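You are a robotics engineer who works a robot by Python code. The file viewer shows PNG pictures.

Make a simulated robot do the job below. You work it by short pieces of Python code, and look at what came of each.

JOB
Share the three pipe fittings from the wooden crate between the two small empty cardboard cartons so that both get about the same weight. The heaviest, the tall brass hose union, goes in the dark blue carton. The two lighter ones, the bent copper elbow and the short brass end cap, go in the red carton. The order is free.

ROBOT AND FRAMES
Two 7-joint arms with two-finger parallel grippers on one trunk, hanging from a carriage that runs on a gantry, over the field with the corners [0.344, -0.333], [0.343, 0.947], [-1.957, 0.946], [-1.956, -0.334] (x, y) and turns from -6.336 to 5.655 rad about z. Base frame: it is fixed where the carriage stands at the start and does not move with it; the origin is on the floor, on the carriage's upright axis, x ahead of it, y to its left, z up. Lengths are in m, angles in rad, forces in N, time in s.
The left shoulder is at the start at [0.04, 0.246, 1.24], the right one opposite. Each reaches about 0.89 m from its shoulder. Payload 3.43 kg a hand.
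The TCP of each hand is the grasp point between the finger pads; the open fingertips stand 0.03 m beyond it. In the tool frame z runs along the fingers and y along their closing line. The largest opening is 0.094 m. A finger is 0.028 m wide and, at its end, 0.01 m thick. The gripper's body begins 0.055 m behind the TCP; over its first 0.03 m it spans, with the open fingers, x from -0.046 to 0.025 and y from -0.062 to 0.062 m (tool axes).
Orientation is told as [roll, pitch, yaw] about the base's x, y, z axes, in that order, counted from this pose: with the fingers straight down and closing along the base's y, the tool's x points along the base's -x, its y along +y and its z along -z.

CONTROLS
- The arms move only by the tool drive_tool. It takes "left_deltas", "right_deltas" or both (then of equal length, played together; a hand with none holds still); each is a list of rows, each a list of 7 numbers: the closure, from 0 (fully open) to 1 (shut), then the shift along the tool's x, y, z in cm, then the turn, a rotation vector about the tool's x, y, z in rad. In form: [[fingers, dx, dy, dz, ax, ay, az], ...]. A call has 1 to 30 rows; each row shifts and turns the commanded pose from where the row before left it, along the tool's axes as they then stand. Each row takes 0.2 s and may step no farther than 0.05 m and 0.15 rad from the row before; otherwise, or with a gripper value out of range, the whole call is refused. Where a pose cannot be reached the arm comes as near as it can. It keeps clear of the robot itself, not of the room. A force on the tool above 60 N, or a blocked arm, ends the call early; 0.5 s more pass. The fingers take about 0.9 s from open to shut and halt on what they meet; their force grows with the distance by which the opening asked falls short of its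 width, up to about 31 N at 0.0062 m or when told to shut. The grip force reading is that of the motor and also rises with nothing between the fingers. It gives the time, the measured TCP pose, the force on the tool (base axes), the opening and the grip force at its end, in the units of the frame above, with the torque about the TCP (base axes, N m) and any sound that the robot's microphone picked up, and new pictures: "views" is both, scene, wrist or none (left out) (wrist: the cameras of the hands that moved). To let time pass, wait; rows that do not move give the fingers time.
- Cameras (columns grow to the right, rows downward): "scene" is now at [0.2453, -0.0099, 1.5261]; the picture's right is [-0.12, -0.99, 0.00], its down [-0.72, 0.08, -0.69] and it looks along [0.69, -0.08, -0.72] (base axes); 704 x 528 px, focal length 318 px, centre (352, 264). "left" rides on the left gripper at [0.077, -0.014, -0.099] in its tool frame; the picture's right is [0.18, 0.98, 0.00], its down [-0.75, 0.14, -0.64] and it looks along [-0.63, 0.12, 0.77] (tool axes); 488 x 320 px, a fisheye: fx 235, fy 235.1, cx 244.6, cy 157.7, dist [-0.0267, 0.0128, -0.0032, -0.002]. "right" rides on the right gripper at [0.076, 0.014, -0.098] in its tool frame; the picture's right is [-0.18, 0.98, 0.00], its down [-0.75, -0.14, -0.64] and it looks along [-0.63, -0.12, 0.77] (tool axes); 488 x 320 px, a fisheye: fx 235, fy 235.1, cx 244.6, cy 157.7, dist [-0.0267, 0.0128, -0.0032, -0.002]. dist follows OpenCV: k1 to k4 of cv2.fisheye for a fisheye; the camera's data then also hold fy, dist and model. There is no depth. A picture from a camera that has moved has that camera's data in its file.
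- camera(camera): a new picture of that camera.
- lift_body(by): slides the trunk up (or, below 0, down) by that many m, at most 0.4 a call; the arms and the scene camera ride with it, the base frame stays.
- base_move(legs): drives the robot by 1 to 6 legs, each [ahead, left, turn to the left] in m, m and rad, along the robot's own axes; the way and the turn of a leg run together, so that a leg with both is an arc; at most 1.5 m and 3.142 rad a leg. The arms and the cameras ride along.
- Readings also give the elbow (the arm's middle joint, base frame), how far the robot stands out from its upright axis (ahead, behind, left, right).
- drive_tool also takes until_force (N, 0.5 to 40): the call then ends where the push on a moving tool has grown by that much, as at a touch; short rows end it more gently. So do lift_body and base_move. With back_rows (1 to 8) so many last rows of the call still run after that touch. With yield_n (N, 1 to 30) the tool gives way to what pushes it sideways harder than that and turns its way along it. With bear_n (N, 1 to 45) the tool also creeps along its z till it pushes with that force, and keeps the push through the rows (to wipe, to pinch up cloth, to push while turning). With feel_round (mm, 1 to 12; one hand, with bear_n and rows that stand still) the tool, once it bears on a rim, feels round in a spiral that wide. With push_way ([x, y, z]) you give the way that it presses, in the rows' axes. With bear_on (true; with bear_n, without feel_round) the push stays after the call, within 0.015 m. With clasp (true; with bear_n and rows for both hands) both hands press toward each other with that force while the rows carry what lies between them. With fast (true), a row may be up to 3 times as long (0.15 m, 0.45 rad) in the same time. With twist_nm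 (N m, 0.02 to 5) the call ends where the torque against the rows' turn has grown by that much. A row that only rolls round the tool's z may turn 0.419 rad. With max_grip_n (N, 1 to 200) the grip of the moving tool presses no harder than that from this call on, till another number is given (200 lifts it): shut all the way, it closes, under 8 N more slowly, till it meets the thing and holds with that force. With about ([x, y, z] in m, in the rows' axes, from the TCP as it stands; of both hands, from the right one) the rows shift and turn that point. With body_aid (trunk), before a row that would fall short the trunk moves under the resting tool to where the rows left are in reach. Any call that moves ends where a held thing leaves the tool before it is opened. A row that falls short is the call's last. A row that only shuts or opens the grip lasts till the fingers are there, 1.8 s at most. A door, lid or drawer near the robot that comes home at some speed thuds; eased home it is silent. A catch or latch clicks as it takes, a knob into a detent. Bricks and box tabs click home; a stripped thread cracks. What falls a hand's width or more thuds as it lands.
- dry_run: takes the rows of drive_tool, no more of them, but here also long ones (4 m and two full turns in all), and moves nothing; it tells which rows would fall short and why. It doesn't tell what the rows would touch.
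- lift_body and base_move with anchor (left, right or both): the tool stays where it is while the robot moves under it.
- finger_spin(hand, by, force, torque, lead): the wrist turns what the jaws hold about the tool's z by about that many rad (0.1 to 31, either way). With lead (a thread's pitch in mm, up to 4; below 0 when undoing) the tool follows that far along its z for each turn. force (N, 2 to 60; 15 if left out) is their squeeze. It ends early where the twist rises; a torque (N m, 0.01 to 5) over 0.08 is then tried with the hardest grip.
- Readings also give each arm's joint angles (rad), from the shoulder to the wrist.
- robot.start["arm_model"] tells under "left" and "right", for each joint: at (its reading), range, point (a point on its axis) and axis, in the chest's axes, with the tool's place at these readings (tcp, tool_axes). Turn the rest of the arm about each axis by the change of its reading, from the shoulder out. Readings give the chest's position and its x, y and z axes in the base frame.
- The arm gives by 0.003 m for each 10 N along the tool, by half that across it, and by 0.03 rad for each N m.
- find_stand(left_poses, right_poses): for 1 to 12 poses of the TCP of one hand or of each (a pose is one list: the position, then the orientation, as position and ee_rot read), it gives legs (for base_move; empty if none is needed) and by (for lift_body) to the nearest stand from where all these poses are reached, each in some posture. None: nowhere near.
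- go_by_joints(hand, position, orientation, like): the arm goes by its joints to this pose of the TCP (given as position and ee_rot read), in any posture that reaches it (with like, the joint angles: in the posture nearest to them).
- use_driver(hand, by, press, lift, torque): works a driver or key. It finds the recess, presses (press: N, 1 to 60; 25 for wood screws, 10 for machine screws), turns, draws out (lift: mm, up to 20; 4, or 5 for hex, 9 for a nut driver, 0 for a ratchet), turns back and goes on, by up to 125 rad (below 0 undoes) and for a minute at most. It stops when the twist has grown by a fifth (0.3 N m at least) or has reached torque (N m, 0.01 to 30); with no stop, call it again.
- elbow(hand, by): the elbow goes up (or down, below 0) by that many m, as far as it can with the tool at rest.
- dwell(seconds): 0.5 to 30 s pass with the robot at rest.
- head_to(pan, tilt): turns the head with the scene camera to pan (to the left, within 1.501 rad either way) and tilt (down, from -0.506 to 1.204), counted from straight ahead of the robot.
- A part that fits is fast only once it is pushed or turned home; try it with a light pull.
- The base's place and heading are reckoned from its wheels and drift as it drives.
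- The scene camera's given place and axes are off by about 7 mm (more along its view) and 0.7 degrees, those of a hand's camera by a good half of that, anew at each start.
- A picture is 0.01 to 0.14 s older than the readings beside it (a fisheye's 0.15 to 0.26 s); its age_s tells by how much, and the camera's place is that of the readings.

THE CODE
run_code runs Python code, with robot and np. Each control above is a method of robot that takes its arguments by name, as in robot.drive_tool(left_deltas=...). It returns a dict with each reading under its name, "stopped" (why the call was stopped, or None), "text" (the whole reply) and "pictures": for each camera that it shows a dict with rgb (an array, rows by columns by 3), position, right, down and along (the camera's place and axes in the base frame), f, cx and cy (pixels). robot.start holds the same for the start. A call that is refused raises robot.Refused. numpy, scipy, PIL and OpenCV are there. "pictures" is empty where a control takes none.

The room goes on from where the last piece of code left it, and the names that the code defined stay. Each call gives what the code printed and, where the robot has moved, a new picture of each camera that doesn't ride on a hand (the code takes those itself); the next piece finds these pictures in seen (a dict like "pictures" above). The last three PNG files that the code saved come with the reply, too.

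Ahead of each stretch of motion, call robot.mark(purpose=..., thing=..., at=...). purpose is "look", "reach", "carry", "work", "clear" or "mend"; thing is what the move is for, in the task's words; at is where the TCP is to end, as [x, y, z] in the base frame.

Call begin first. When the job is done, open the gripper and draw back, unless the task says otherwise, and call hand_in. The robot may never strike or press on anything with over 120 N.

Request:
begin()

```text
The code runs in /workdir/runs/start0.
clock: 0.0
left_position: [0.5318, 0.0397, 1.3033]
left_ee_rot: [-0.001, -0.001, -0.001]
left_contact_force: [-0.3, 0.4, 0.1]
left_moment: [0.0, -0.01, 0.01]
left_width: 0.0939
left_grip_force: 0.0
left_joint angles: [2.555, -0.178, -2.477, 1.07, -1.278, 1.333, 2.524]
left_elbow: [0.24, 0.1661, 1.5022]
right_position: [0.2743, -0.2806, 1.2739]
right_ee_rot: [0.001, 0.001, 0.001]
right_contact_force: [0.1, -0.1, 0.4]
right_moment: [0.0, 0.0, -0.01]
right_width: 0.094
right_grip_force: 0.0
right_joint angles: [0.11, 2.354, 0.7, 2.309, -1.408, 1.077, 2.667]
right_elbow: [0.0361, -0.4717, 1.495]
trunk travel left (down, up): [-0.713, 0.068]
robot x, y, heading: [-0.0012, 0.0034, -0.002]
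stands out: [0.587, 0.094, 0.313, 0.553]
chest position: [-0.0001, -0.0008, 1.2385]
chest axes: [[1.0, 0.0, 0.0], [0.0, 1.0, 0.0], [0.0, 0.0, 1.0]]
head pan, tilt: [-0.115, 0.808]
at 0 s; pictures: scene
```

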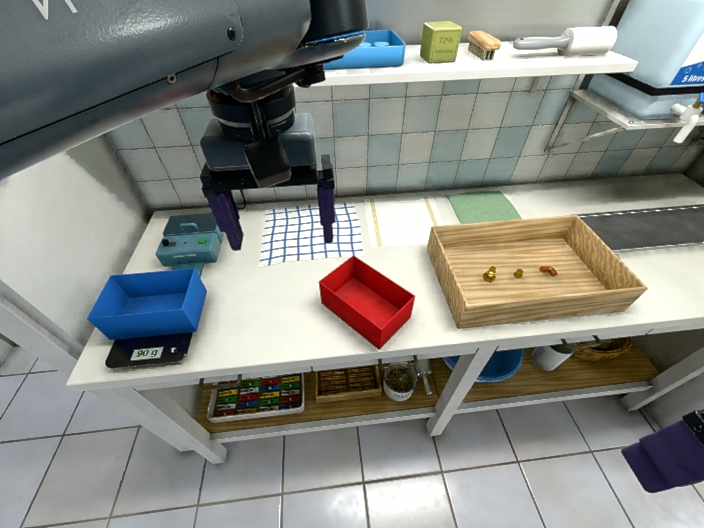

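```python
from PIL import Image
import cv2
s=robot.start
print(s.keys())
print(s['arm_model'])
for k,v in s['pictures'].items():
    print(k,{a:(b if a!='rgb' else b.shape) for a,b in v.items()})
p=s['pictures']['scene']
Image.fromarray(p['rgb']).resize((1408,1056),Image.LANCZOS).save('scene.png')
for c in ['left','right']:
    r=robot.camera(camera=c)
    q=r['pictures'][c]
    print({a:(b if a!='rgb' else b.shape) for a,b in q.items()})
    Image.fromarray(q['rgb']).resize((976,640),Image.LANCZOS).save(c+'.png')
    globals()['p0_'+c]=q
p0=p
```

```text
dict_keys(['stopped', 'text', 'clock', 'left_position', 'left_ee_rot', 'left_contact_force', 'left_moment', 'left_width', 'left_grip_force', 'left_joint angles', 'left_elbow', 'right_position', 'right_ee_rot', 'right_contact_force', 'right_moment', 'right_width', 'right_grip_force', 'right_joint angles', 'right_elbow', 'trunk travel left (down, up)', 'robot x, y, heading', 'stands out', 'chest position', 'chest axes', 'head pan, tilt', 'pictures', 'arm_model'])
{'left': {'at': [2.55534, -0.17785, -2.47715, 1.06971, -1.27758, 1.33396, 2.5234], 'range': [[-1.15192, 2.96706], [-0.40143, 2.56563], [-2.56563, 2.56563], [0.03491, 2.51327], [-1.46608, 1.46608], [-2.00713, 2.00713], [-3.00197, 3.00197]], 'point': [[0.04, 0.1732, 0.0], [0.04, 0.2462, 0.0], [0.0953, 0.2282, 0.0834], [0.2431, 0.1673, 0.2613], [0.4709, -0.0032, 0.2725], [0.5328, 0.0408, 0.2542], [0.5328, 0.0408, 0.1992]], 'axis': [[0.0, -1.0, 0.0], [-0.833, 0.0, 0.5532], [-0.5445, 0.1769, -0.8199], [0.5907, 0.7748, -0.2251], [-0.1915, -0.1364, -0.972], [-0.5796, 0.8149, -0.0002], [0.0003, 0.0004, 1.0]], 'slides': [False, False, False, False, False, False, False], 'tcp': [0.5328, 0.0408, 0.0642], 'tool_axes': [[-1.0, -0.0001, 0.0003], [-0.0001, 1.0, -0.0004], [-0.0003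, -0.0004, -1.0]]}, 'right': {'at': [0.10943, 2.35445, 0.69953, 2.30977, -1.40796, 1.07669, 2.66774], 'range': [[-1.15192, 2.96706], [-0.40143, 2.56563], [-2.56563, 2.56563], [0.03491, 2.51327], [-1.46608, 1.46608], [-2.00713, 2.00713], [-3.00197, 3.00197]], 'point': [[0.04, -0.1732, 0.0], [0.04, -0.2462, 0.0], [0.0322, -0.3182, 0.0713], [0.0361, -0.472, 0.2545], [0.2127, -0.2487, 0.2606], [0.2739, -0.28, 0.2235], [0.274, -0.2799, 0.1685]], 'axis': [[0.0, -1.0, 0.0], [-0.994, 0.0, -0.1092], [-0.0771, -0.7084, 0.7016], [-0.6991, 0.5401, 0.4685], [0.4218, -0.2175, 0.8802], [0.4563, 0.8898, 0.0012], [0.0002, 0.0012, -1.0]], 'slides': [False, False, False, False, False, False, False], 'tcp': [0.274, -0.2798, 0.0335], 'tool_axes': [[-1.0, -0.0001, -0.0002], [-0.0001, 1.0, 0.0012], [0.0002, 0.0012, -1.0]]}}
scene {'position': array([ 0.2453, -0.0099,  1.5261]), 'right': array([-0.1154, -0.9933,  0.    ]), 'down': array([-0.7184,  0.0835, -0.6907]), 'along': array([ 0.686 , -0.0797, -0.7232]), 'f': 318.0, 'cx': 352.0, 'cy': 264.0, 'age_s': 0.036, 'rgb': (528, 704, 3)}
right {'position': array([ 0.1982, -0.266 ,  1.3708]), 'right': array([ 0.1844,  0.9828, -0.    ]), 'down': array([ 0.7533, -0.1414,  0.6422]), 'along': array([ 0.6311, -0.1185, -0.7666]), 'f': 235.0, 'cx': 244.6, 'cy': 157.7, 'fy': 235.1, 'dist': array([-0.0267,  0.0128, -0.0032, -0.002 ]), 'model': 'fisheye', 'age_s': 0.233, 'rgb': (320, 488, 3)}
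left {'position': array([0.4564, 0.0265, 1.4039]), 'right': array([-1.844e-01,  9.829e-01,  3.000e-04]), 'down': array([0.7547, 0.1415, 0.6407]), 'along': array([ 0.6297,  0.1183, -0.7678]), 'f': 235.0, 'cx': 244.6, 'cy': 157.7, 'fy': 235.1, 'dist': array([-0.0267,  0.0128, -0.0032, -0.002 ]), 'model': 'fisheye', 'age_s': 0.176, 'rgb': (320, 488, 3)}
{'position': array([0.4564, 0.0265, 1.4039]), 'right': array([-1.844e-01,  9.829e-01,  3.000e-04]), 'down': array([0.7547, 0.1415, 0.6407]), 'along': array([ 0.6297,  0.1183, -0.7678]), 'f': 235.0, 'cx': 244.6, 'cy': 157.7, 'fy': 235.1, 'dist': array([-0.0267,  0.0128, -0.0032, -0.002 ]), 'model': 'fisheye', 'age_s': 0.176, 'rgb': (320, 488, 3)}
{'position': array([ 0.1982, -0.266 ,  1.3708]), 'right': array([ 0.1844,  0.9828, -0.    ]), 'down': array([ 0.7533, -0.1414,  0.6422]), 'along': array([ 0.6311, -0.1185, -0.7666]), 'f': 235.0, 'cx': 244.6, 'cy': 157.7, 'fy': 235.1, 'dist': array([-0.0267,  0.0128, -0.0032, -0.002 ]), 'model': 'fisheye', 'age_s': 0.233, 'rgb': (320, 488, 3)}
at 0 s; pictures: scene.png, left.png, right.png
```

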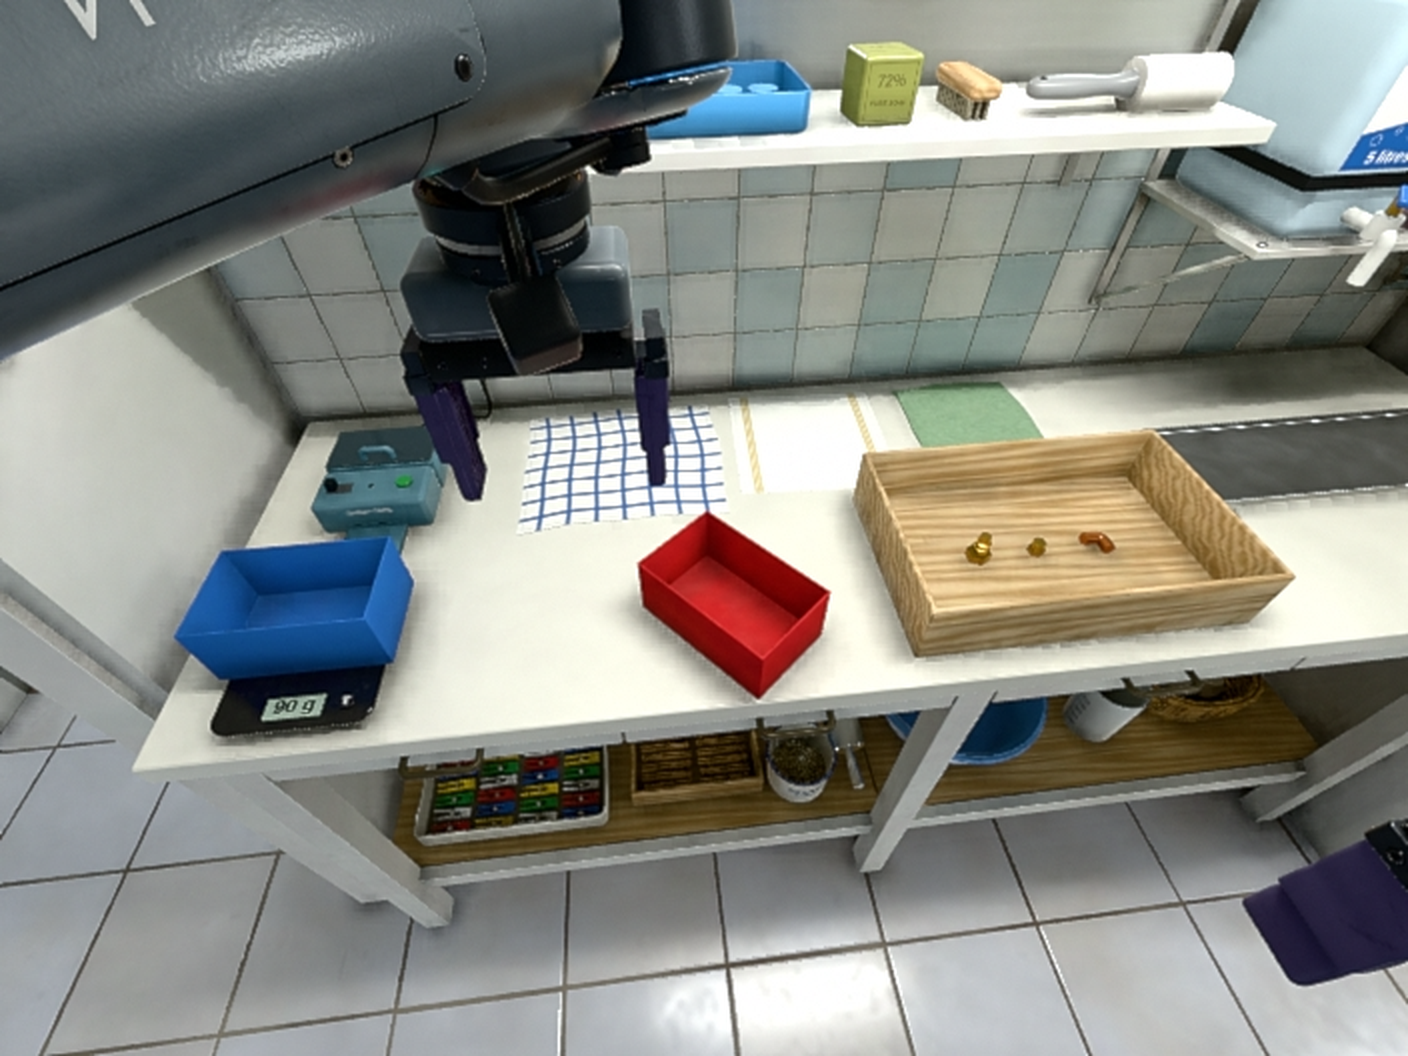

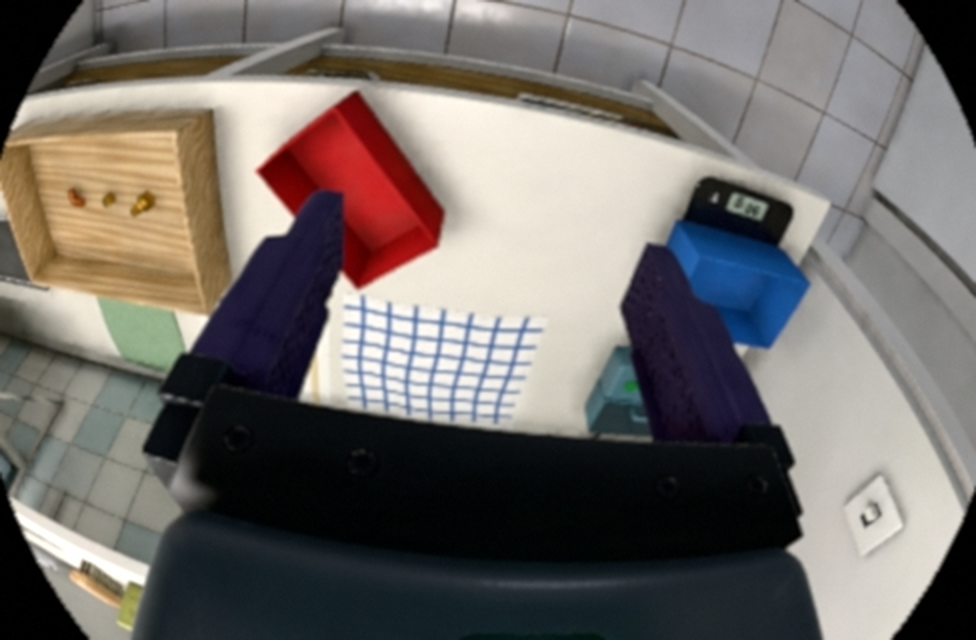

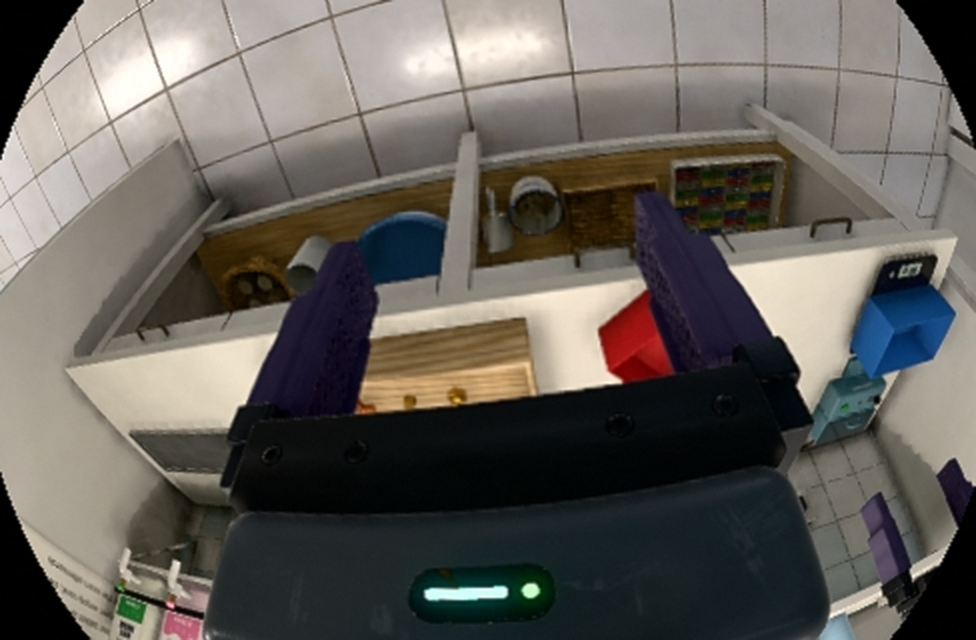

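```python
from scipy.spatial.transform import Rotation as R
def ray(p,u,v):
    if p.get('model')=='fisheye':
        K=np.array([[p['f'],0,p['cx']],[0,p['fy'],p['cy']],[0,0,1.]])
        xd=(u-p['cx'])/p['f']; yd=(v-p['cy'])/p['fy']
        td=np.hypot(xd,yd); k=p['dist']; t=td
        for _ in range(20):
            t=td/(1+k[0]*t**2+k[1]*t**4+k[2]*t**6+k[3]*t**8)
        d=np.array([np.sin(t)*xd/max(td,1e-9),np.sin(t)*yd/max(td,1e-9),np.cos(t)])
    else:
        d=np.array([(u-p['cx'])/p['f'],(v-p['cy'])/p['f'],1.])
    w=d[0]*np.array(p['right'])+d[1]*np.array(p['down'])+d[2]*np.array(p['along'])
    return np.array(p['position']),w/np.linalg.norm(w)
def proj(p,X):
    d=np.array(X)-p['position']
    x,y,z=d@p['right'],d@p['down'],d@p['along']
    if p.get('model')=='fisheye':
        r=np.hypot(x,y); t=np.arctan2(r,z); k=p['dist']
        td=t*(1+k[0]*t**2+k[1]*t**4+k[2]*t**6+k[3]*t**8)
        return np.array([p['cx']+p['f']*td*x/max(r,1e-9),p['cy']+p['fy']*td*y/max(r,1e-9)])
    return np.array([p['cx']+p['f']*x/z,p['cy']+p['f']*y/z])
def onz(p,u,v,z):
    o,d=ray(p,u,v); return o+d*(z-o[2])/d[2]
def tri(obs):
    A=np.zeros((3,3));b=np.zeros(3);rs=[]
    for p,u,v in obs:
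        o,d=ray(p,u,v);M=np.eye(3)-np.outer(d,d);A+=M;b+=M@o;rs.append((o,M))
    X=np.linalg.solve(A,b)
    return X.round(4),[round(float(np.linalg.norm(M@(X-o))),4) for o,M in rs]
def crop(p,box,name,k=6):
    im=Image.fromarray(p['rgb']).crop(box); im=im.resize((im.width*k,im.height*k),Image.BICUBIC); im.save(name)
h=lambda x:(x+0.5)/2-0.5
def T(*a): return tri([(p,h(u),h(v)) for p,u,v in a])
print('table corner',T((p0,134,770),(p0_left,829,204),(p0_right,957,240)))
print('union',T((p0,980,549),(p0_left,142,203),(p0_right,456,396)))
print('cap',T((p0,1037,547),(p0_left,108,200),(p0_right,410,402)))
print('elbow',T((p0,1097,541),(p0_left,75,197)))
print('red far',T((p0,708,513),(p0_left,358,288)))
print('red left',T((p0,640,564),(p0_left,444,211)))
print('red right',T((p0,829,593),(p0_left,257,171),(p0_right,599,329)))
print('red near bottom',T((p0,758,698),(p0_left,358,91)))
print('blue',T((p0,176,636),(p0_left,809,284),(p0_right,954,314)))
print('blue',T((p0,221,552),(p0_left,769,347),(p0_right,931,361)))
crop(p0,(420,200,660,340),'a.png',6)
crop(p0,(60,240,230,380),'b.png',6)
crop(p0_left,(0,30,240,170),'c.png',6)
```

```text
table corner (array([0.5858, 0.5512, 0.8759]), [0.004, 0.0101, 0.0062])
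union (array([ 0.7567, -0.4302,  0.8929]), [0.0097, 0.0017, 0.0107])
cap (array([ 0.756 , -0.5078,  0.8918]), [0.0087, 0.0024, 0.0082])
elbow (array([ 0.7678, -0.6116,  0.8787]), [0.0048, 0.0048])
red far (array([ 0.8298, -0.0789,  0.9349]), [0.0046, 0.0046])
red left (array([0.6237, 0.0137, 1.0856]), [0.0089, 0.0089])
red right (array([ 0.6784, -0.2069,  0.9059]), [0.0237, 0.0139, 0.0373])
red near bottom (array([ 0.5924, -0.1066,  0.8724]), [0.0051, 0.0051])
blue (array([0.6801, 0.4972, 0.9693]), [0.0045, 0.0109, 0.0072])
blue (array([0.7986, 0.498 , 0.9693]), [0.0041, 0.0113, 0.0075])
at 0 s; pictures: a.png, b.png, c.png
```

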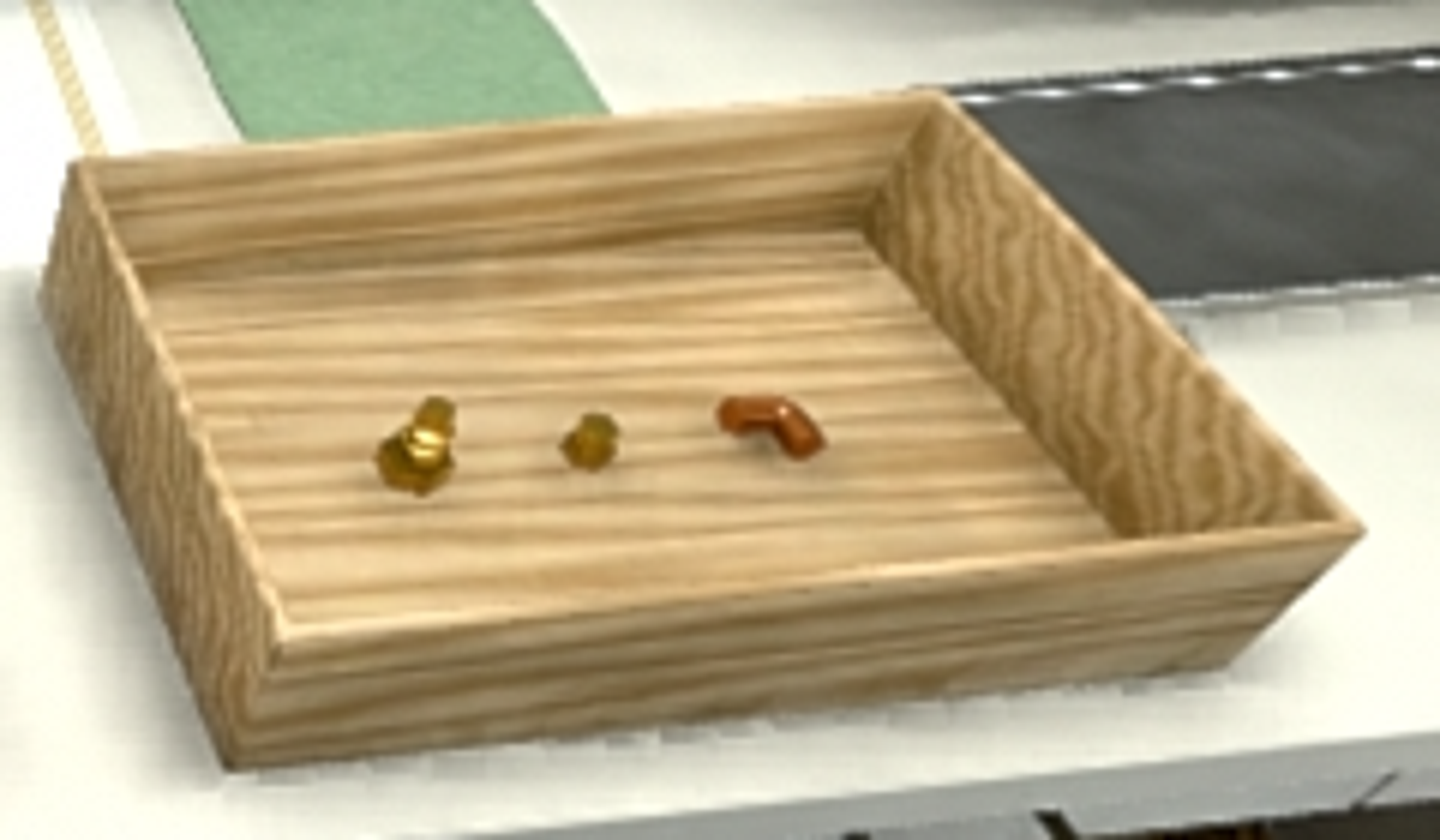

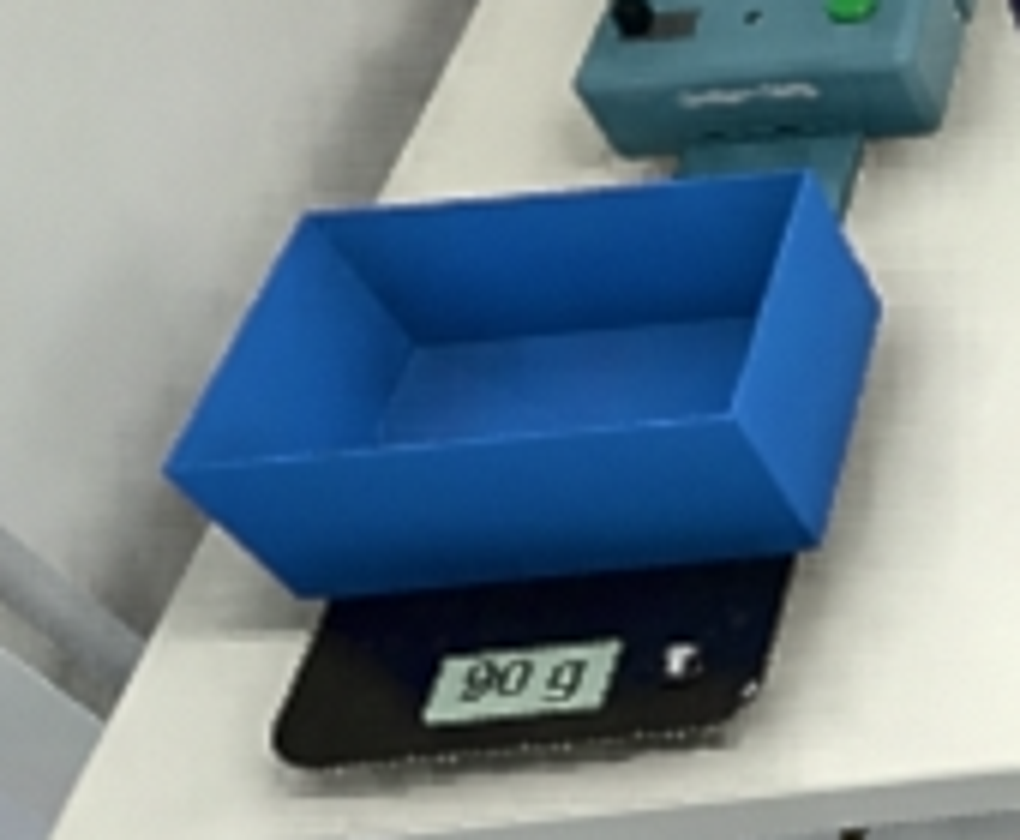

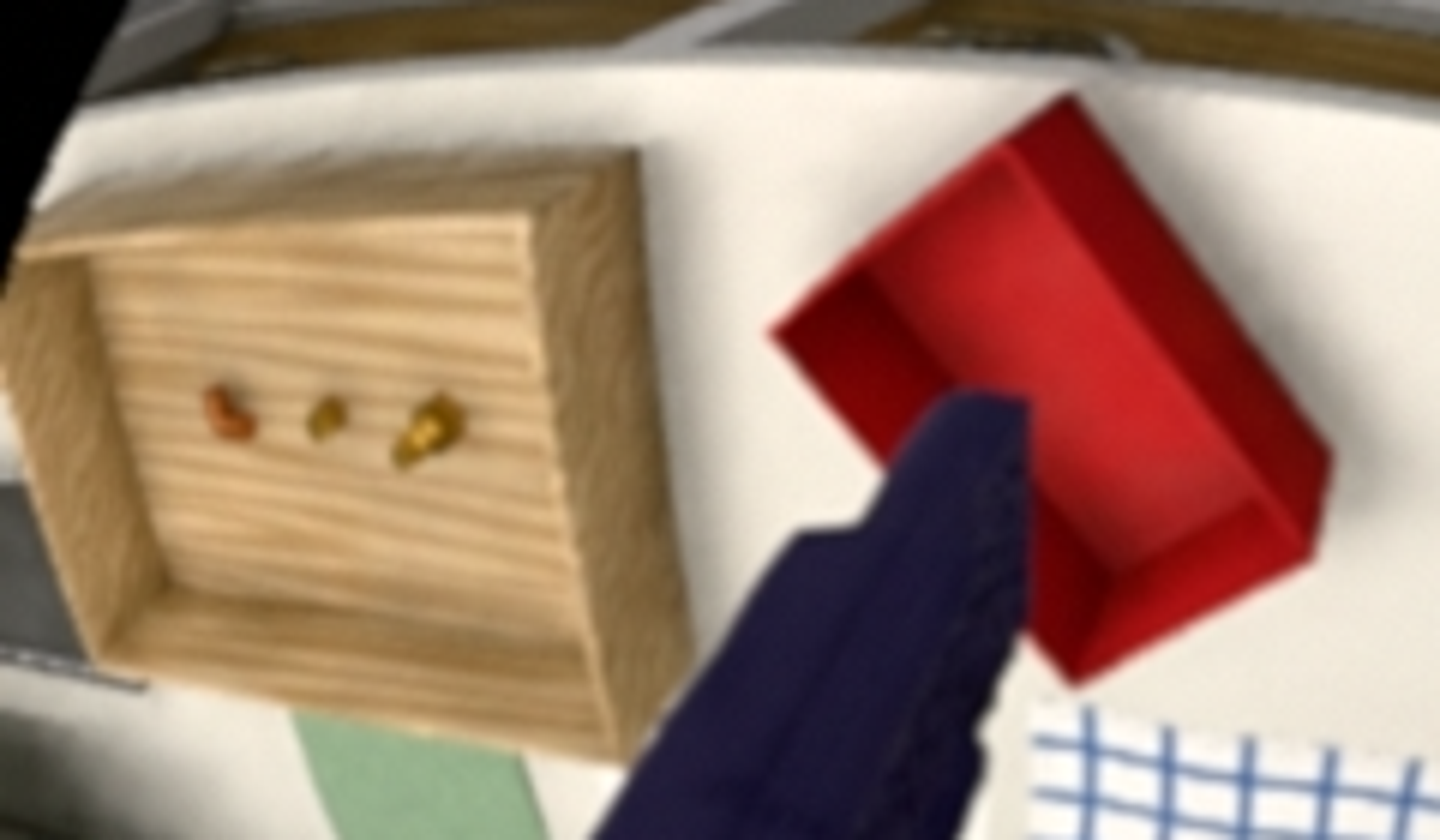

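```python
from scipy.optimize import least_squares
def cp(o,k): return lambda x,y:(o[0]+(x+.5)/k-.5,o[1]+(y+.5)/k-.5)
A=cp((420,200),6);B=cp((60,240),6);C=cp((0,30),6);H=cp((0,0),2)
cams={'s0':(p0,'scene'),'l0':(p0_left,'left'),'r0':(p0_right,'right')}
obs={
'tabcorner':[('s0',H(134,770)),('l0',H(829,204)),('r0',H(957,240))],
'cr_nl_b':[('s0',A(227,770)),('l0',C(638,150)),('r0',H(526,318))],
'cr_nl_t':[('s0',A(279,637)),('l0',C(530,213)),('r0',H(531,362))],
'cr_fl_t':[('s0',A(73,158)),('l0',C(622,765))],
'cr_fr_t':[('s0',A(942,88)),('l0',C(95,665))],
'red_n_b':[('s0',H(758,698)),('l0',C(1072,92))],
'red_n_t':[('s0',H(762,659)),('l0',C(1008,143))],
'red_r_t':[('s0',H(830,593)),('l0',C(768,332)),('r0',H(609,371))],
'red_f_t':[('s0',H(708,512)),('l0',C(1075,688))],
'red_l_t':[('s0',H(639,564)),('l0',C(1312,562))],
'red_l_b':[('s0',H(642,604)),('l0',C(1335,455))],
'blue_nl_t':[('s0',B(163,470)),('l0',H(809,284)),('r0',H(954,314))],
'blue_fl_t':[('s0',B(305,213)),('l0',H(769,347)),('r0',H(931,361))],
'blue_fr_t':[('s0',B(810,168)),('r0',H(869,378))],
'cap':[('s0',A(592,441)),('l0',C(327,418)),('r0',H(410,402))],
'union_top':[('s0',A(437,408)),('l0',C(403,458))],
'elbow':[('s0',A(780,412)),('l0',C(222,420))],
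'cloth_nl':[('s0',H(518,533)),('l0',H(547,318))],
}
def adj(p,e):
    q=dict(p);M=np.array([p['right'],p['down'],p['along']]).T
    q['position']=p['position']+M@e[:3]
    M2=M@R.from_rotvec(e[3:]).as_matrix()
    q['right'],q['down'],q['along']=M2.T
    return q
def BA(verbose=True):
    names=list(obs);X0=[tri([(cams[c][0],*uv) for c,uv in obs[n]])[0] for n in names]
    ids=['scene','left','right'];sig={'scene':[.005,.005,.008,.008,.008,.008],'left':[.003,.003,.004,.005,.005,.005],'right':[.003,.003,.004,.005,.005,.005]}
    def f(x):
        E={k:x[6*i:6*i+6] for i,k in enumerate(ids)};r=[E[k]/sig[k] for k in ids]
        cc={c:adj(p,E[k]) for c,(p,k) in cams.items()}
        for i,n in enumerate(names):
            for c,uv in obs[n]: r.append((proj(cc[c],x[18+3*i:21+3*i])-uv)/0.6)
        return np.concatenate(r)
    sol=least_squares(f,np.concatenate([np.zeros(18)]+X0),loss='soft_l1',f_scale=2)
    x=sol.x;cov=np.linalg.inv(sol.jac.T@sol.jac);sd=np.sqrt(np.diag(cov))
    E={k:x[6*i:6*i+6] for i,k in enumerate(ids)}
    P={n:x[18+3*i:21+3*i] for i,n in enumerate(names)}
    if verbose:
        for k in E: print(k,E[k].round(4))
        for i,n in enumerate(names): print(n,P[n].round(4),sd[18+3*i:21+3*i].round(4),[round(float(np.linalg.norm(proj(adj(cams[c][0],E[cams[c][1]]),P[n])-uv)),1) for c,uv in obs[n]])
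    return E,P
E,P=BA()
ps=adj(p0,E['scene'])
zt=P['tabcorner'][2]
print('wall',onz(ps,*H(307,423),zt),onz(ps,*H(1365,347),zt))
xw=onz(ps,*H(800,388),zt)[0]
o,d=ray(ps,*H(825,90));S=o+d*(xw-o[0])/d[0];print('shelf back',S)
print('shelf front',onz(ps,*H(800,143),S[2]),onz(ps,*H(1275,122),S[2]))
zb=P['blue_nl_t'][2]
print('blue nr',onz(ps,*B(732,413),zb))
```

```text
scene [-0.0006  0.0001  0.0061 -0.0061 -0.008   0.0041]
left [ 0.0001 -0.0015  0.004   0.0011 -0.006   0.0019]
right [-0.0004  0.0016 -0.0063 -0.0045  0.0058 -0.0015]
tabcorner [0.5829 0.5477 0.8824] [0.0068 0.0134 0.0122] [0.5, 0.5, 0.2]
cr_nl_b [ 0.6168 -0.2906  0.8855] [0.0062 0.0043 0.0094] [0.4, 0.4, 0.1]
cr_nl_t [ 0.6155 -0.2887  0.9717] [0.0058 0.004  0.0077] [0.3, 0.3, 0.2]
cr_fl_t [ 0.8731 -0.2884  0.9761] [0.013  0.007  0.0118] [0.1, 0.2]
cr_fr_t [ 0.8751 -0.6976  0.9737] [0.0139 0.0155 0.0123] [0.2, 0.2]
red_n_b [ 0.5872 -0.102   0.8814] [0.0061 0.0035 0.0114] [0.0, 0.0]
red_n_t [ 0.5854 -0.1014  0.9647] [0.0058 0.0033 0.0095] [0.0, 0.0]
red_r_t [ 0.6598 -0.1902  0.9652] [0.0062 0.0034 0.0076] [0.5, 0.5, 0.2]
red_f_t [ 0.8122 -0.0733  0.9517] [0.0129 0.004  0.014 ] [0.0, 0.0]
red_l_t [0.7374 0.0167 0.9511] [0.0104 0.0037 0.0131] [0.2, 0.2]
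red_l_b [0.7195 0.0185 0.897 ] [0.0097 0.0038 0.0138] [0.1, 0.1]
blue_nl_t [0.6738 0.4914 0.9785] [0.0083 0.0123 0.0105] [0.2, 0.3, 0.3]
blue_fl_t [0.784  0.4842 0.9852] [0.0115 0.0133 0.0114] [0.3, 0.6, 0.7]
blue_fr_t [0.7924 0.3042 0.9774] [0.011  0.0087 0.0106] [0.3, 0.5]
cap [ 0.7481 -0.4961  0.8999] [0.0091 0.0078 0.0104] [0.1, 0.1, 0.2]
union_top [ 0.7496 -0.4173  0.9301] [0.0096 0.0083 0.0115] [0.0, 0.1]
elbow [ 0.7509 -0.5818  0.9038] [0.0105 0.0119 0.0128] [0.2, 0.2]
cloth_nl [0.864  0.1815 0.8907] [0.0204 0.0085 0.0225] [0.2, 0.2]
wall [1.16693126 0.55266611 0.88239586] [ 1.16162359 -1.34393098  0.88239586]
shelf back [ 1.16338397 -0.26225568  1.31982536]
shelf front [ 0.9613026  -0.18642536  1.31982536] [ 0.9590438  -0.70297443  1.31982536]
blue nr [0.67551885 0.30436117 0.97852536]
at 0 s; pictures: none, as the robot has not moved
```

```python
print('door foot',onz(p0_left,*H(815,245),0.0),onz(p0,*H(32,690),0.0))
robot.mark(purpose='reach',thing='bent copper elbow',at=[0.75,-0.58,0.925])
r=robot.base_move(legs=[[0.25,0.05,0.0]])
print(r['text'])
last=r
p1=r['pictures']['scene']
p1_left=robot.camera(camera='left')['pictures']['left']
p1_right=robot.camera(camera='right')['pictures']['right']
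Image.fromarray(p1['rgb']).resize((1408,1056),Image.LANCZOS).save('scene.png')
Image.fromarray(p1_left['rgb']).resize((1464,960),Image.LANCZOS).save('left.png')
Image.fromarray(p1_right['rgb']).resize((1464,960),Image.LANCZOS).save('right.png')
```

```text
door foot [0.98403041 1.49640309 0.        ] [1.30777172 1.67451575 0.        ]
clock: 1.9
left_position: [0.7787, 0.0887, 1.3037]
left_ee_rot: [0.001, 0.0, -0.004]
left_contact_force: [0.6, 0.4, 0.2]
left_moment: [-0.01, 0.02, 0.0]
left_width: 0.0939
left_grip_force: 0.1
left_joint angles: [2.555, -0.178, -2.477, 1.07, -1.278, 1.335, 2.524]
left_elbow: [0.4899, 0.217, 1.4988]
right_position: [0.5199, -0.2314, 1.273]
right_ee_rot: [0.003, 0.0, -0.004]
right_contact_force: [0.3, 0.8, 0.5]
right_moment: [0.02, 0.01, -0.01]
right_width: 0.094
right_grip_force: 0.2
right_joint angles: [0.11, 2.354, 0.7, 2.309, -1.408, 1.077, 2.667]
right_elbow: [0.2841, -0.4216, 1.4947]
trunk travel left (down, up): [-0.713, 0.068]
robot x, y, heading: [0.2465, 0.0506, -0.002]
stands out: [0.587, 0.094, 0.313, 0.553]
chest position: [0.2469, 0.0487, 1.24]
chest axes: [[1.0, -0.0031, 0.0], [0.0031, 1.0, 0.0], [0.0, 0.0, 1.0]]
head pan, tilt: [-0.115, 0.808]
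at 2 s; pictures: scene, scene.png, left.png, right.png
```

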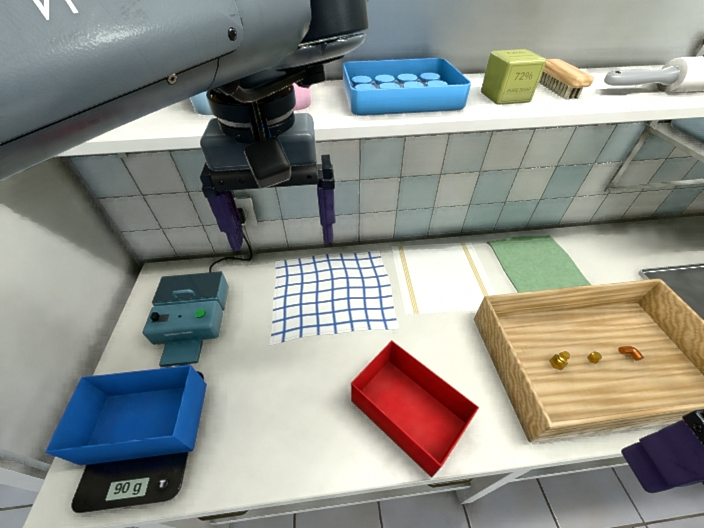

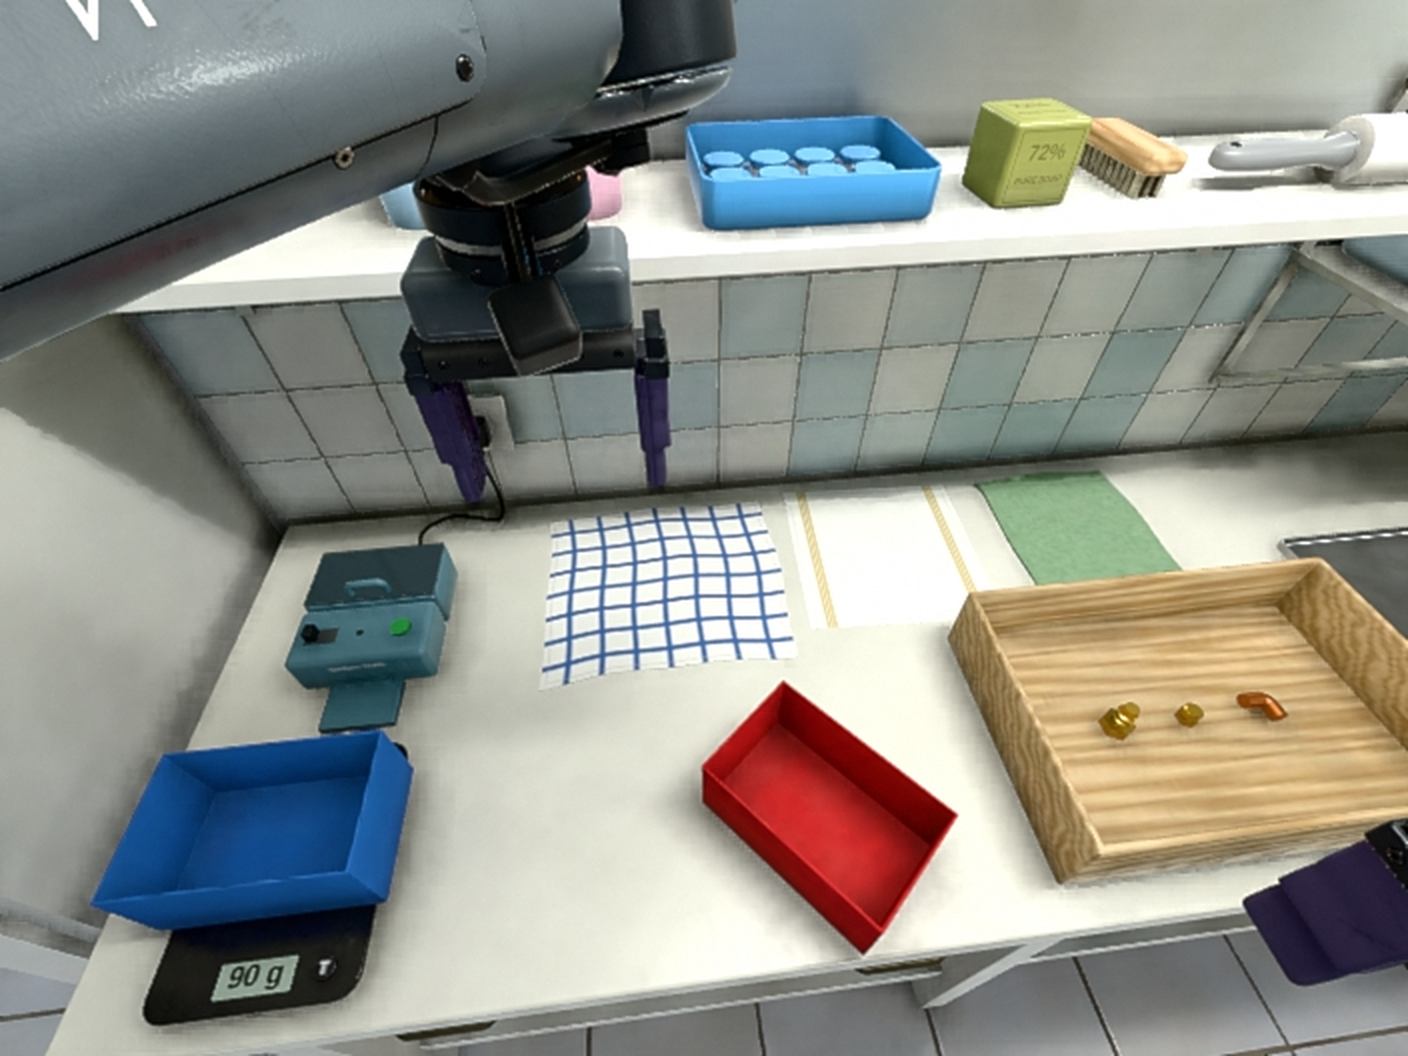

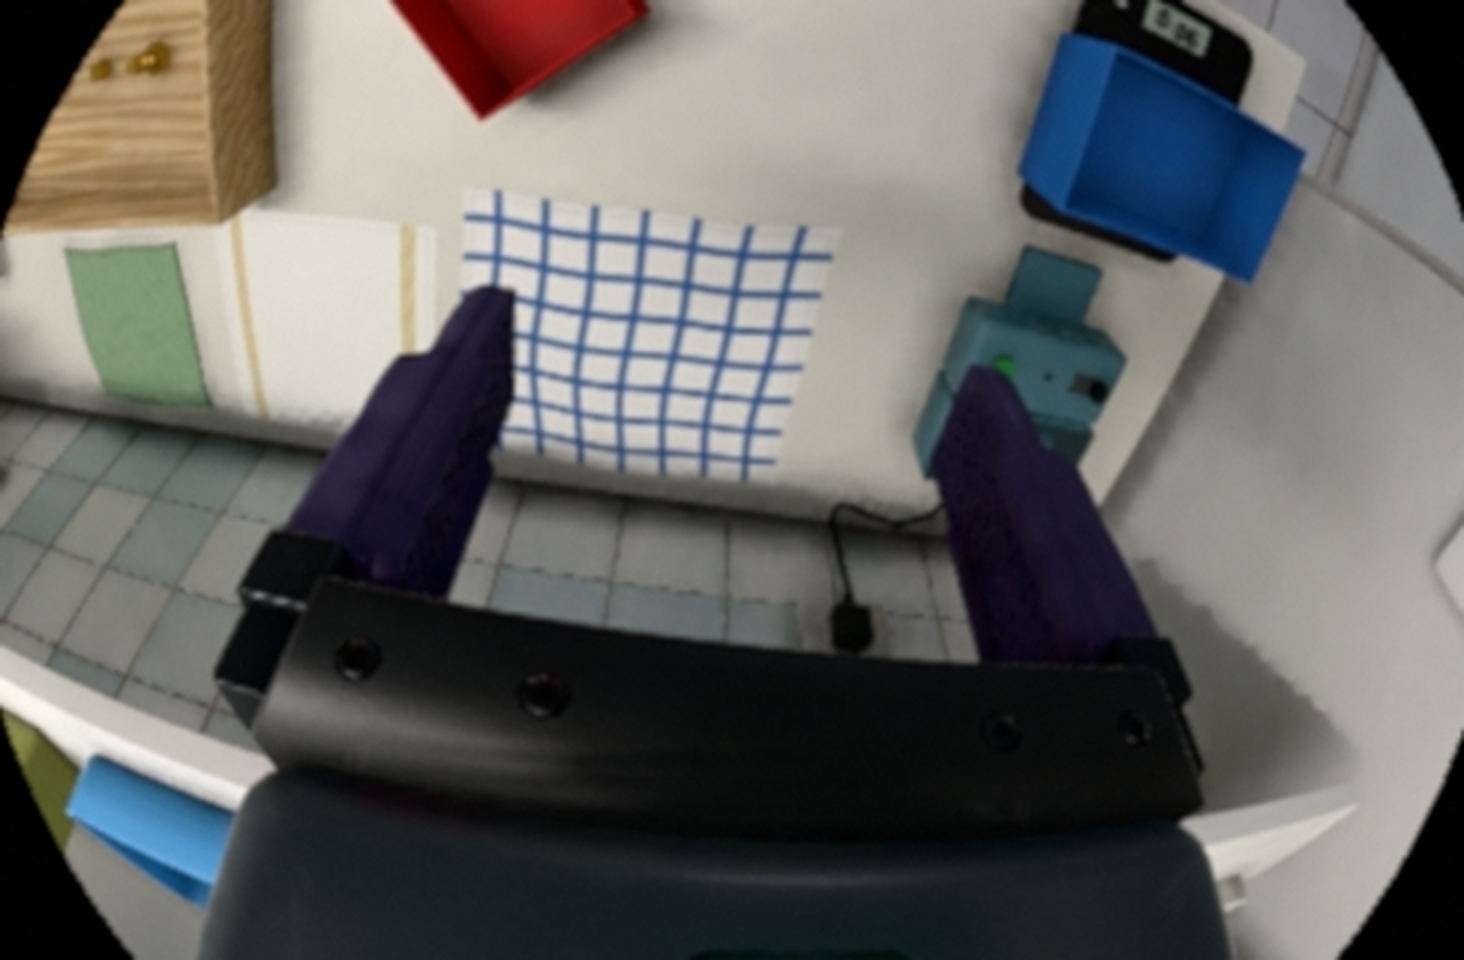

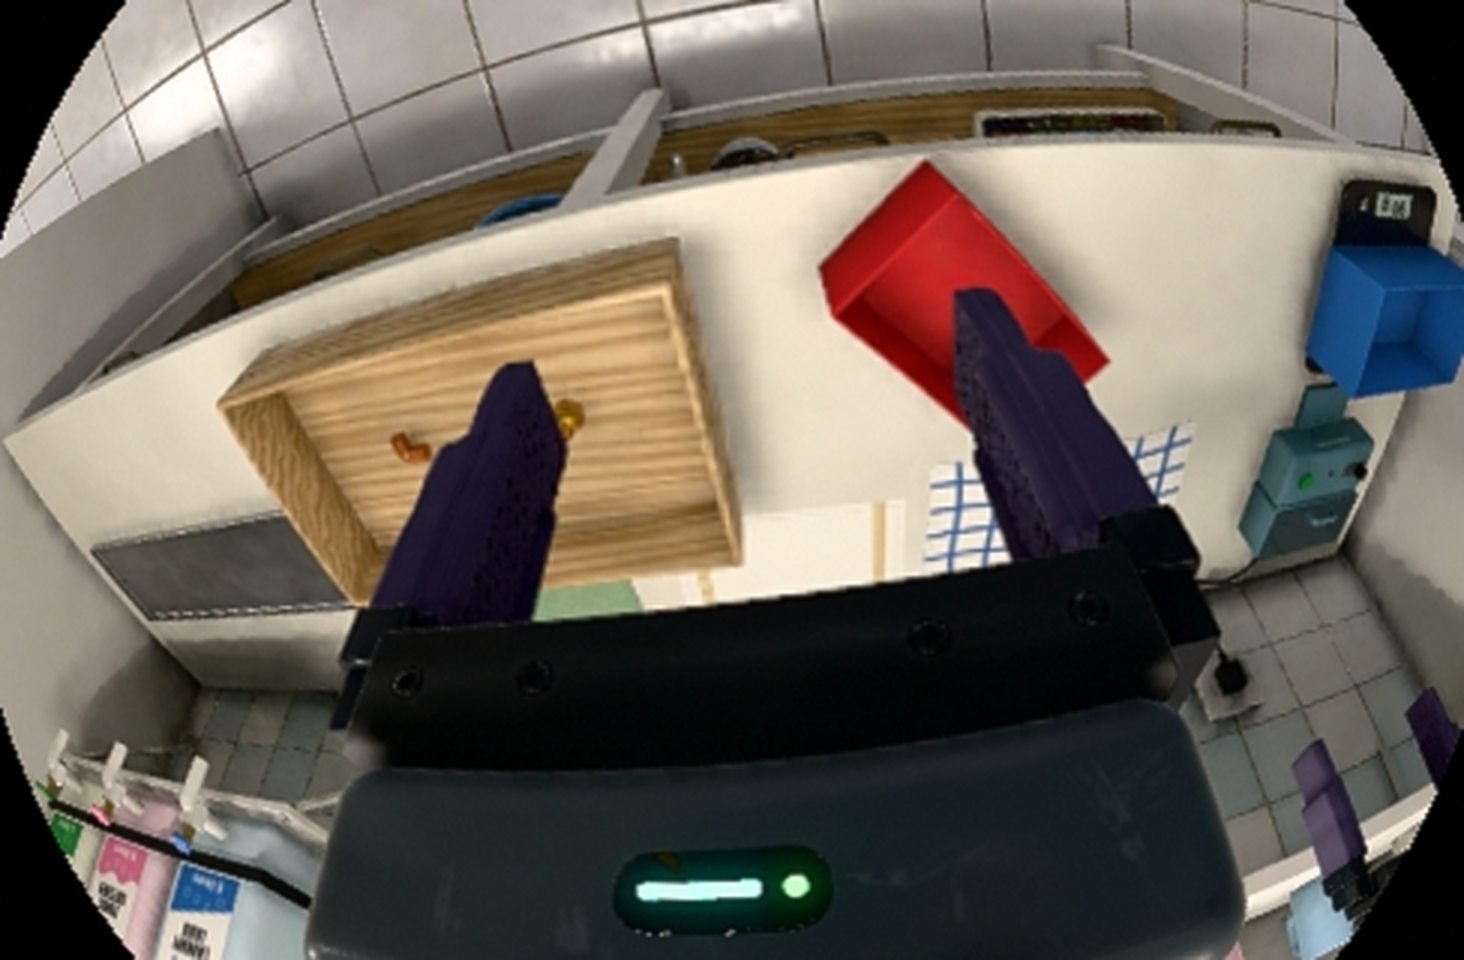

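```python
G=cp((0,0),3)
cams.update({'s1':(p1,'scene'),'l1':(p1_left,'left'),'r1':(p1_right,'right')})
def add(n,*o): obs.setdefault(n,[]).extend(o)
add('tabcorner',('l1',G(1307,59)))
add('cr_nl_b',('s1',H(1061,885)),('r1',G(679,237)))
add('cr_nl_t',('s1',H(1095,857)),('r1',G(671,283)))
add('cr_fl_t',('s1',H(968,593)),('r1',G(742,565)),('l1',G(219,222)))
add('cr_fr_t',('s1',H(1321,557)))
add('cr_nr_t',('s0',A(1366,530)),('r1',G(217,402)))
add('red_n_b',('s1',H(865,954)),('r1',G(927,158)))
add('red_n_t',('s1',H(882,932)),('r1',G(958,192)))
add('red_r_t',('s1',H(958,815)),('r1',G(833,316)))
add('red_f_t',('s1',H(783,681)),('l1',G(481,121)))
add('red_l_t',('s1',H(702,767)),('l1',G(650,12)),('r1',G(1111,361)))
add('red_l_b',('s1',H(703,803)))
add('blue_nl_t',('s1',H(92,904)),('l1',G(1307,152)))
add('blue_fl_t',('s1',H(163,754)),('l1',G(1250,283)))
add('blue_fr_t',('s1',H(382,730)),('l1',G(1064,211)),('r1',G(1351,397)))
add('blue_nr_t',('s1',H(346,871)),('l1',G(1117,48)),('r1',G(1387,287)))
add('cap',('s1',H(1189,714)),('l1',G(100,70)))
add('union_top',('s1',H(1132,709)),('l1',G(134,67)))
add('elbow',('s1',H(1267,699)),('r1',G(405,454)))
add('cloth_nl',('s1',H(539,690)),('l1',G(841,229)),('r1',G(1194,421)))
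add('green',('s0',H(403,482)),('s1',H(400,627)),('r1',G(1305,481)),('l0',H(632,386)))
add('tab_back',('s0',H(307,423)),('s1',H(288,527)))
E,P=BA()
ps=adj(p0,E['scene'])
o,d=ray(ps,*H(1142,185));S=o+d*(1.16-o[0])/d[0];print('can shelf',S,onz(ps,*H(1255,252),S[2]),onz(ps,*H(1357,283),S[2]))
def ortho(p,c,z,half=0.06,n=600):
    # top view: up = +x, left = +y
    g=np.linspace(half,-half,n);X,Y=np.meshgrid(c[0]+g,c[1]+g,indexing='ij')
    D=np.stack([X,Y,np.full_like(X,z)],-1)-p['position']
    x,y,zz=D@p['right'],D@p['down'],D@p['along']
    if p.get('model')=='fisheye':
        r=np.hypot(x,y);t=np.arctan2(r,zz);k=p['dist'];td=t*(1+k[0]*t**2+k[1]*t**4+k[2]*t**6+k[3]*t**8)
        u=p['cx']+p['f']*td*x/r;v=p['cy']+p['fy']*td*y/r
    else: u=p['cx']+p['f']*x/zz;v=p['cy']+p['f']*y/zz
    im=cv2.remap(p['rgb'],u.astype('f4'),v.astype('f4'),cv2.INTER_CUBIC)
    st=0.01 if half<0.08 else 0.05
    for a in np.arange(np.ceil((c[0]-half)/st)*st,c[0]+half,st):
        i=int((c[0]+half-a)/(2*half)*(n-1));cv2.putText(im,'%.2f'%a,(2,i+4),0,.4,(0,0,255),1)
        for b in np.arange(np.ceil((c[1]-half)/st)*st,c[1]+half,st):
            j=int((c[1]+half-b)/(2*half)*(n-1));cv2.circle(im,(j,i),1,(0,0,255),-1);cv2.putText(im,'%.2f'%b,(j-20,12),0,.35,(0,0,255),1)
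    return im
Image.fromarray(np.hstack([ortho(adj(p1,E['scene']),P['elbow'],P['elbow'][2]),ortho(adj(p1_right,E['right']),P['elbow'],P['elbow'][2])])).save('o.png')
```

```text
scene [-0.0007  0.0015  0.0045 -0.0043 -0.0103  0.0031]
left [-0.0001 -0.0021  0.0049 -0.0008 -0.003  -0.0001]
right [-0.0001  0.0028 -0.0071 -0.0034  0.0058 -0.0017]
tabcorner [0.5822 0.5512 0.8816] [0.0034 0.0038 0.0047] [0.7, 0.4, 0.6, 0.3]
cr_nl_b [ 0.6173 -0.2896  0.8858] [0.0032 0.0029 0.0041] [0.6, 0.8, 0.2, 0.4, 0.4]
cr_nl_t [ 0.6181 -0.2882  0.968 ] [0.0032 0.0027 0.004 ] [0.5, 0.5, 0.7, 2.1, 0.4]
cr_fl_t [ 0.8836 -0.2907  0.9678] [0.0035 0.0029 0.0041] [0.2, 0.7, 0.9, 0.2, 0.5]
cr_fr_t [ 0.8857 -0.7069  0.9662] [0.005  0.0066 0.006 ] [0.2, 0.5, 0.3]
red_n_b [ 0.5867 -0.1009  0.8829] [0.0032 0.0028 0.0043] [0.3, 0.6, 0.6, 0.5]
red_n_t [ 0.5873 -0.1009  0.9617] [0.0031 0.0026 0.0039] [0.2, 0.1, 0.3, 0.2]
red_r_t [ 0.6623 -0.1898  0.9635] [0.0031 0.0026 0.0038] [1.0, 0.2, 0.3, 0.2, 0.3]
red_f_t [ 0.8075 -0.0707  0.9583] [0.0033 0.0027 0.0043] [0.4, 0.3, 0.5, 0.8]
red_l_t [0.7284 0.0202 0.9634] [0.0031 0.0027 0.0037] [0.9, 1.2, 0.3, 4.0, 0.1]
red_l_b [0.7238 0.0203 0.891 ] [0.004  0.0028 0.0063] [0.3, 0.3, 0.1]
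blue_nl_t [0.6712 0.4915 0.9808] [0.0032 0.0033 0.0042] [0.5, 0.3, 0.8, 0.2, 0.3]
blue_fl_t [0.7886 0.4921 0.9807] [0.0034 0.0036 0.0045] [0.1, 1.0, 1.0, 0.4, 0.3]
blue_fr_t [0.7901 0.306  0.9791] [0.0032 0.0029 0.0041] [0.4, 0.4, 0.4, 0.7, 0.9]
cap [ 0.7533 -0.4985  0.8957] [0.0034 0.0034 0.0043] [0.2, 0.2, 0.2, 0.0, 0.4]
union_top [ 0.7542 -0.42    0.9244] [0.0034 0.0036 0.0046] [0.3, 0.2, 0.6, 0.5]
elbow [ 0.7584 -0.589   0.8967] [0.0041 0.0051 0.0058] [0.5, 0.6, 0.7, 0.1]
cloth_nl [0.8745 0.1879 0.8778] [0.0037 0.003  0.0047] [0.6, 0.0, 0.8, 0.3, 0.5]
cr_nr_t [ 0.6213 -0.708   0.9631] [0.0073 0.0138 0.0121] [0.4, 0.7]
blue_nr_t [0.6713 0.3045 0.9822] [0.0031 0.0031 0.0044] [0.3, 0.3, 1.2]
green [0.9382 0.3367 0.934 ] [0.005  0.0039 0.0055] [0.1, 0.4, 0.3, 0.5]
tab_back [1.181  0.5639 0.8729] [0.0135 0.0098 0.012 ] [0.6, 0.5]
can shelf [ 1.16       -0.74111808  1.1911804 ] [ 0.93205293 -0.7436689   1.1911804 ] [ 0.84389567 -0.79798968  1.1911804 ]
at 2 s; pictures: o.png
```

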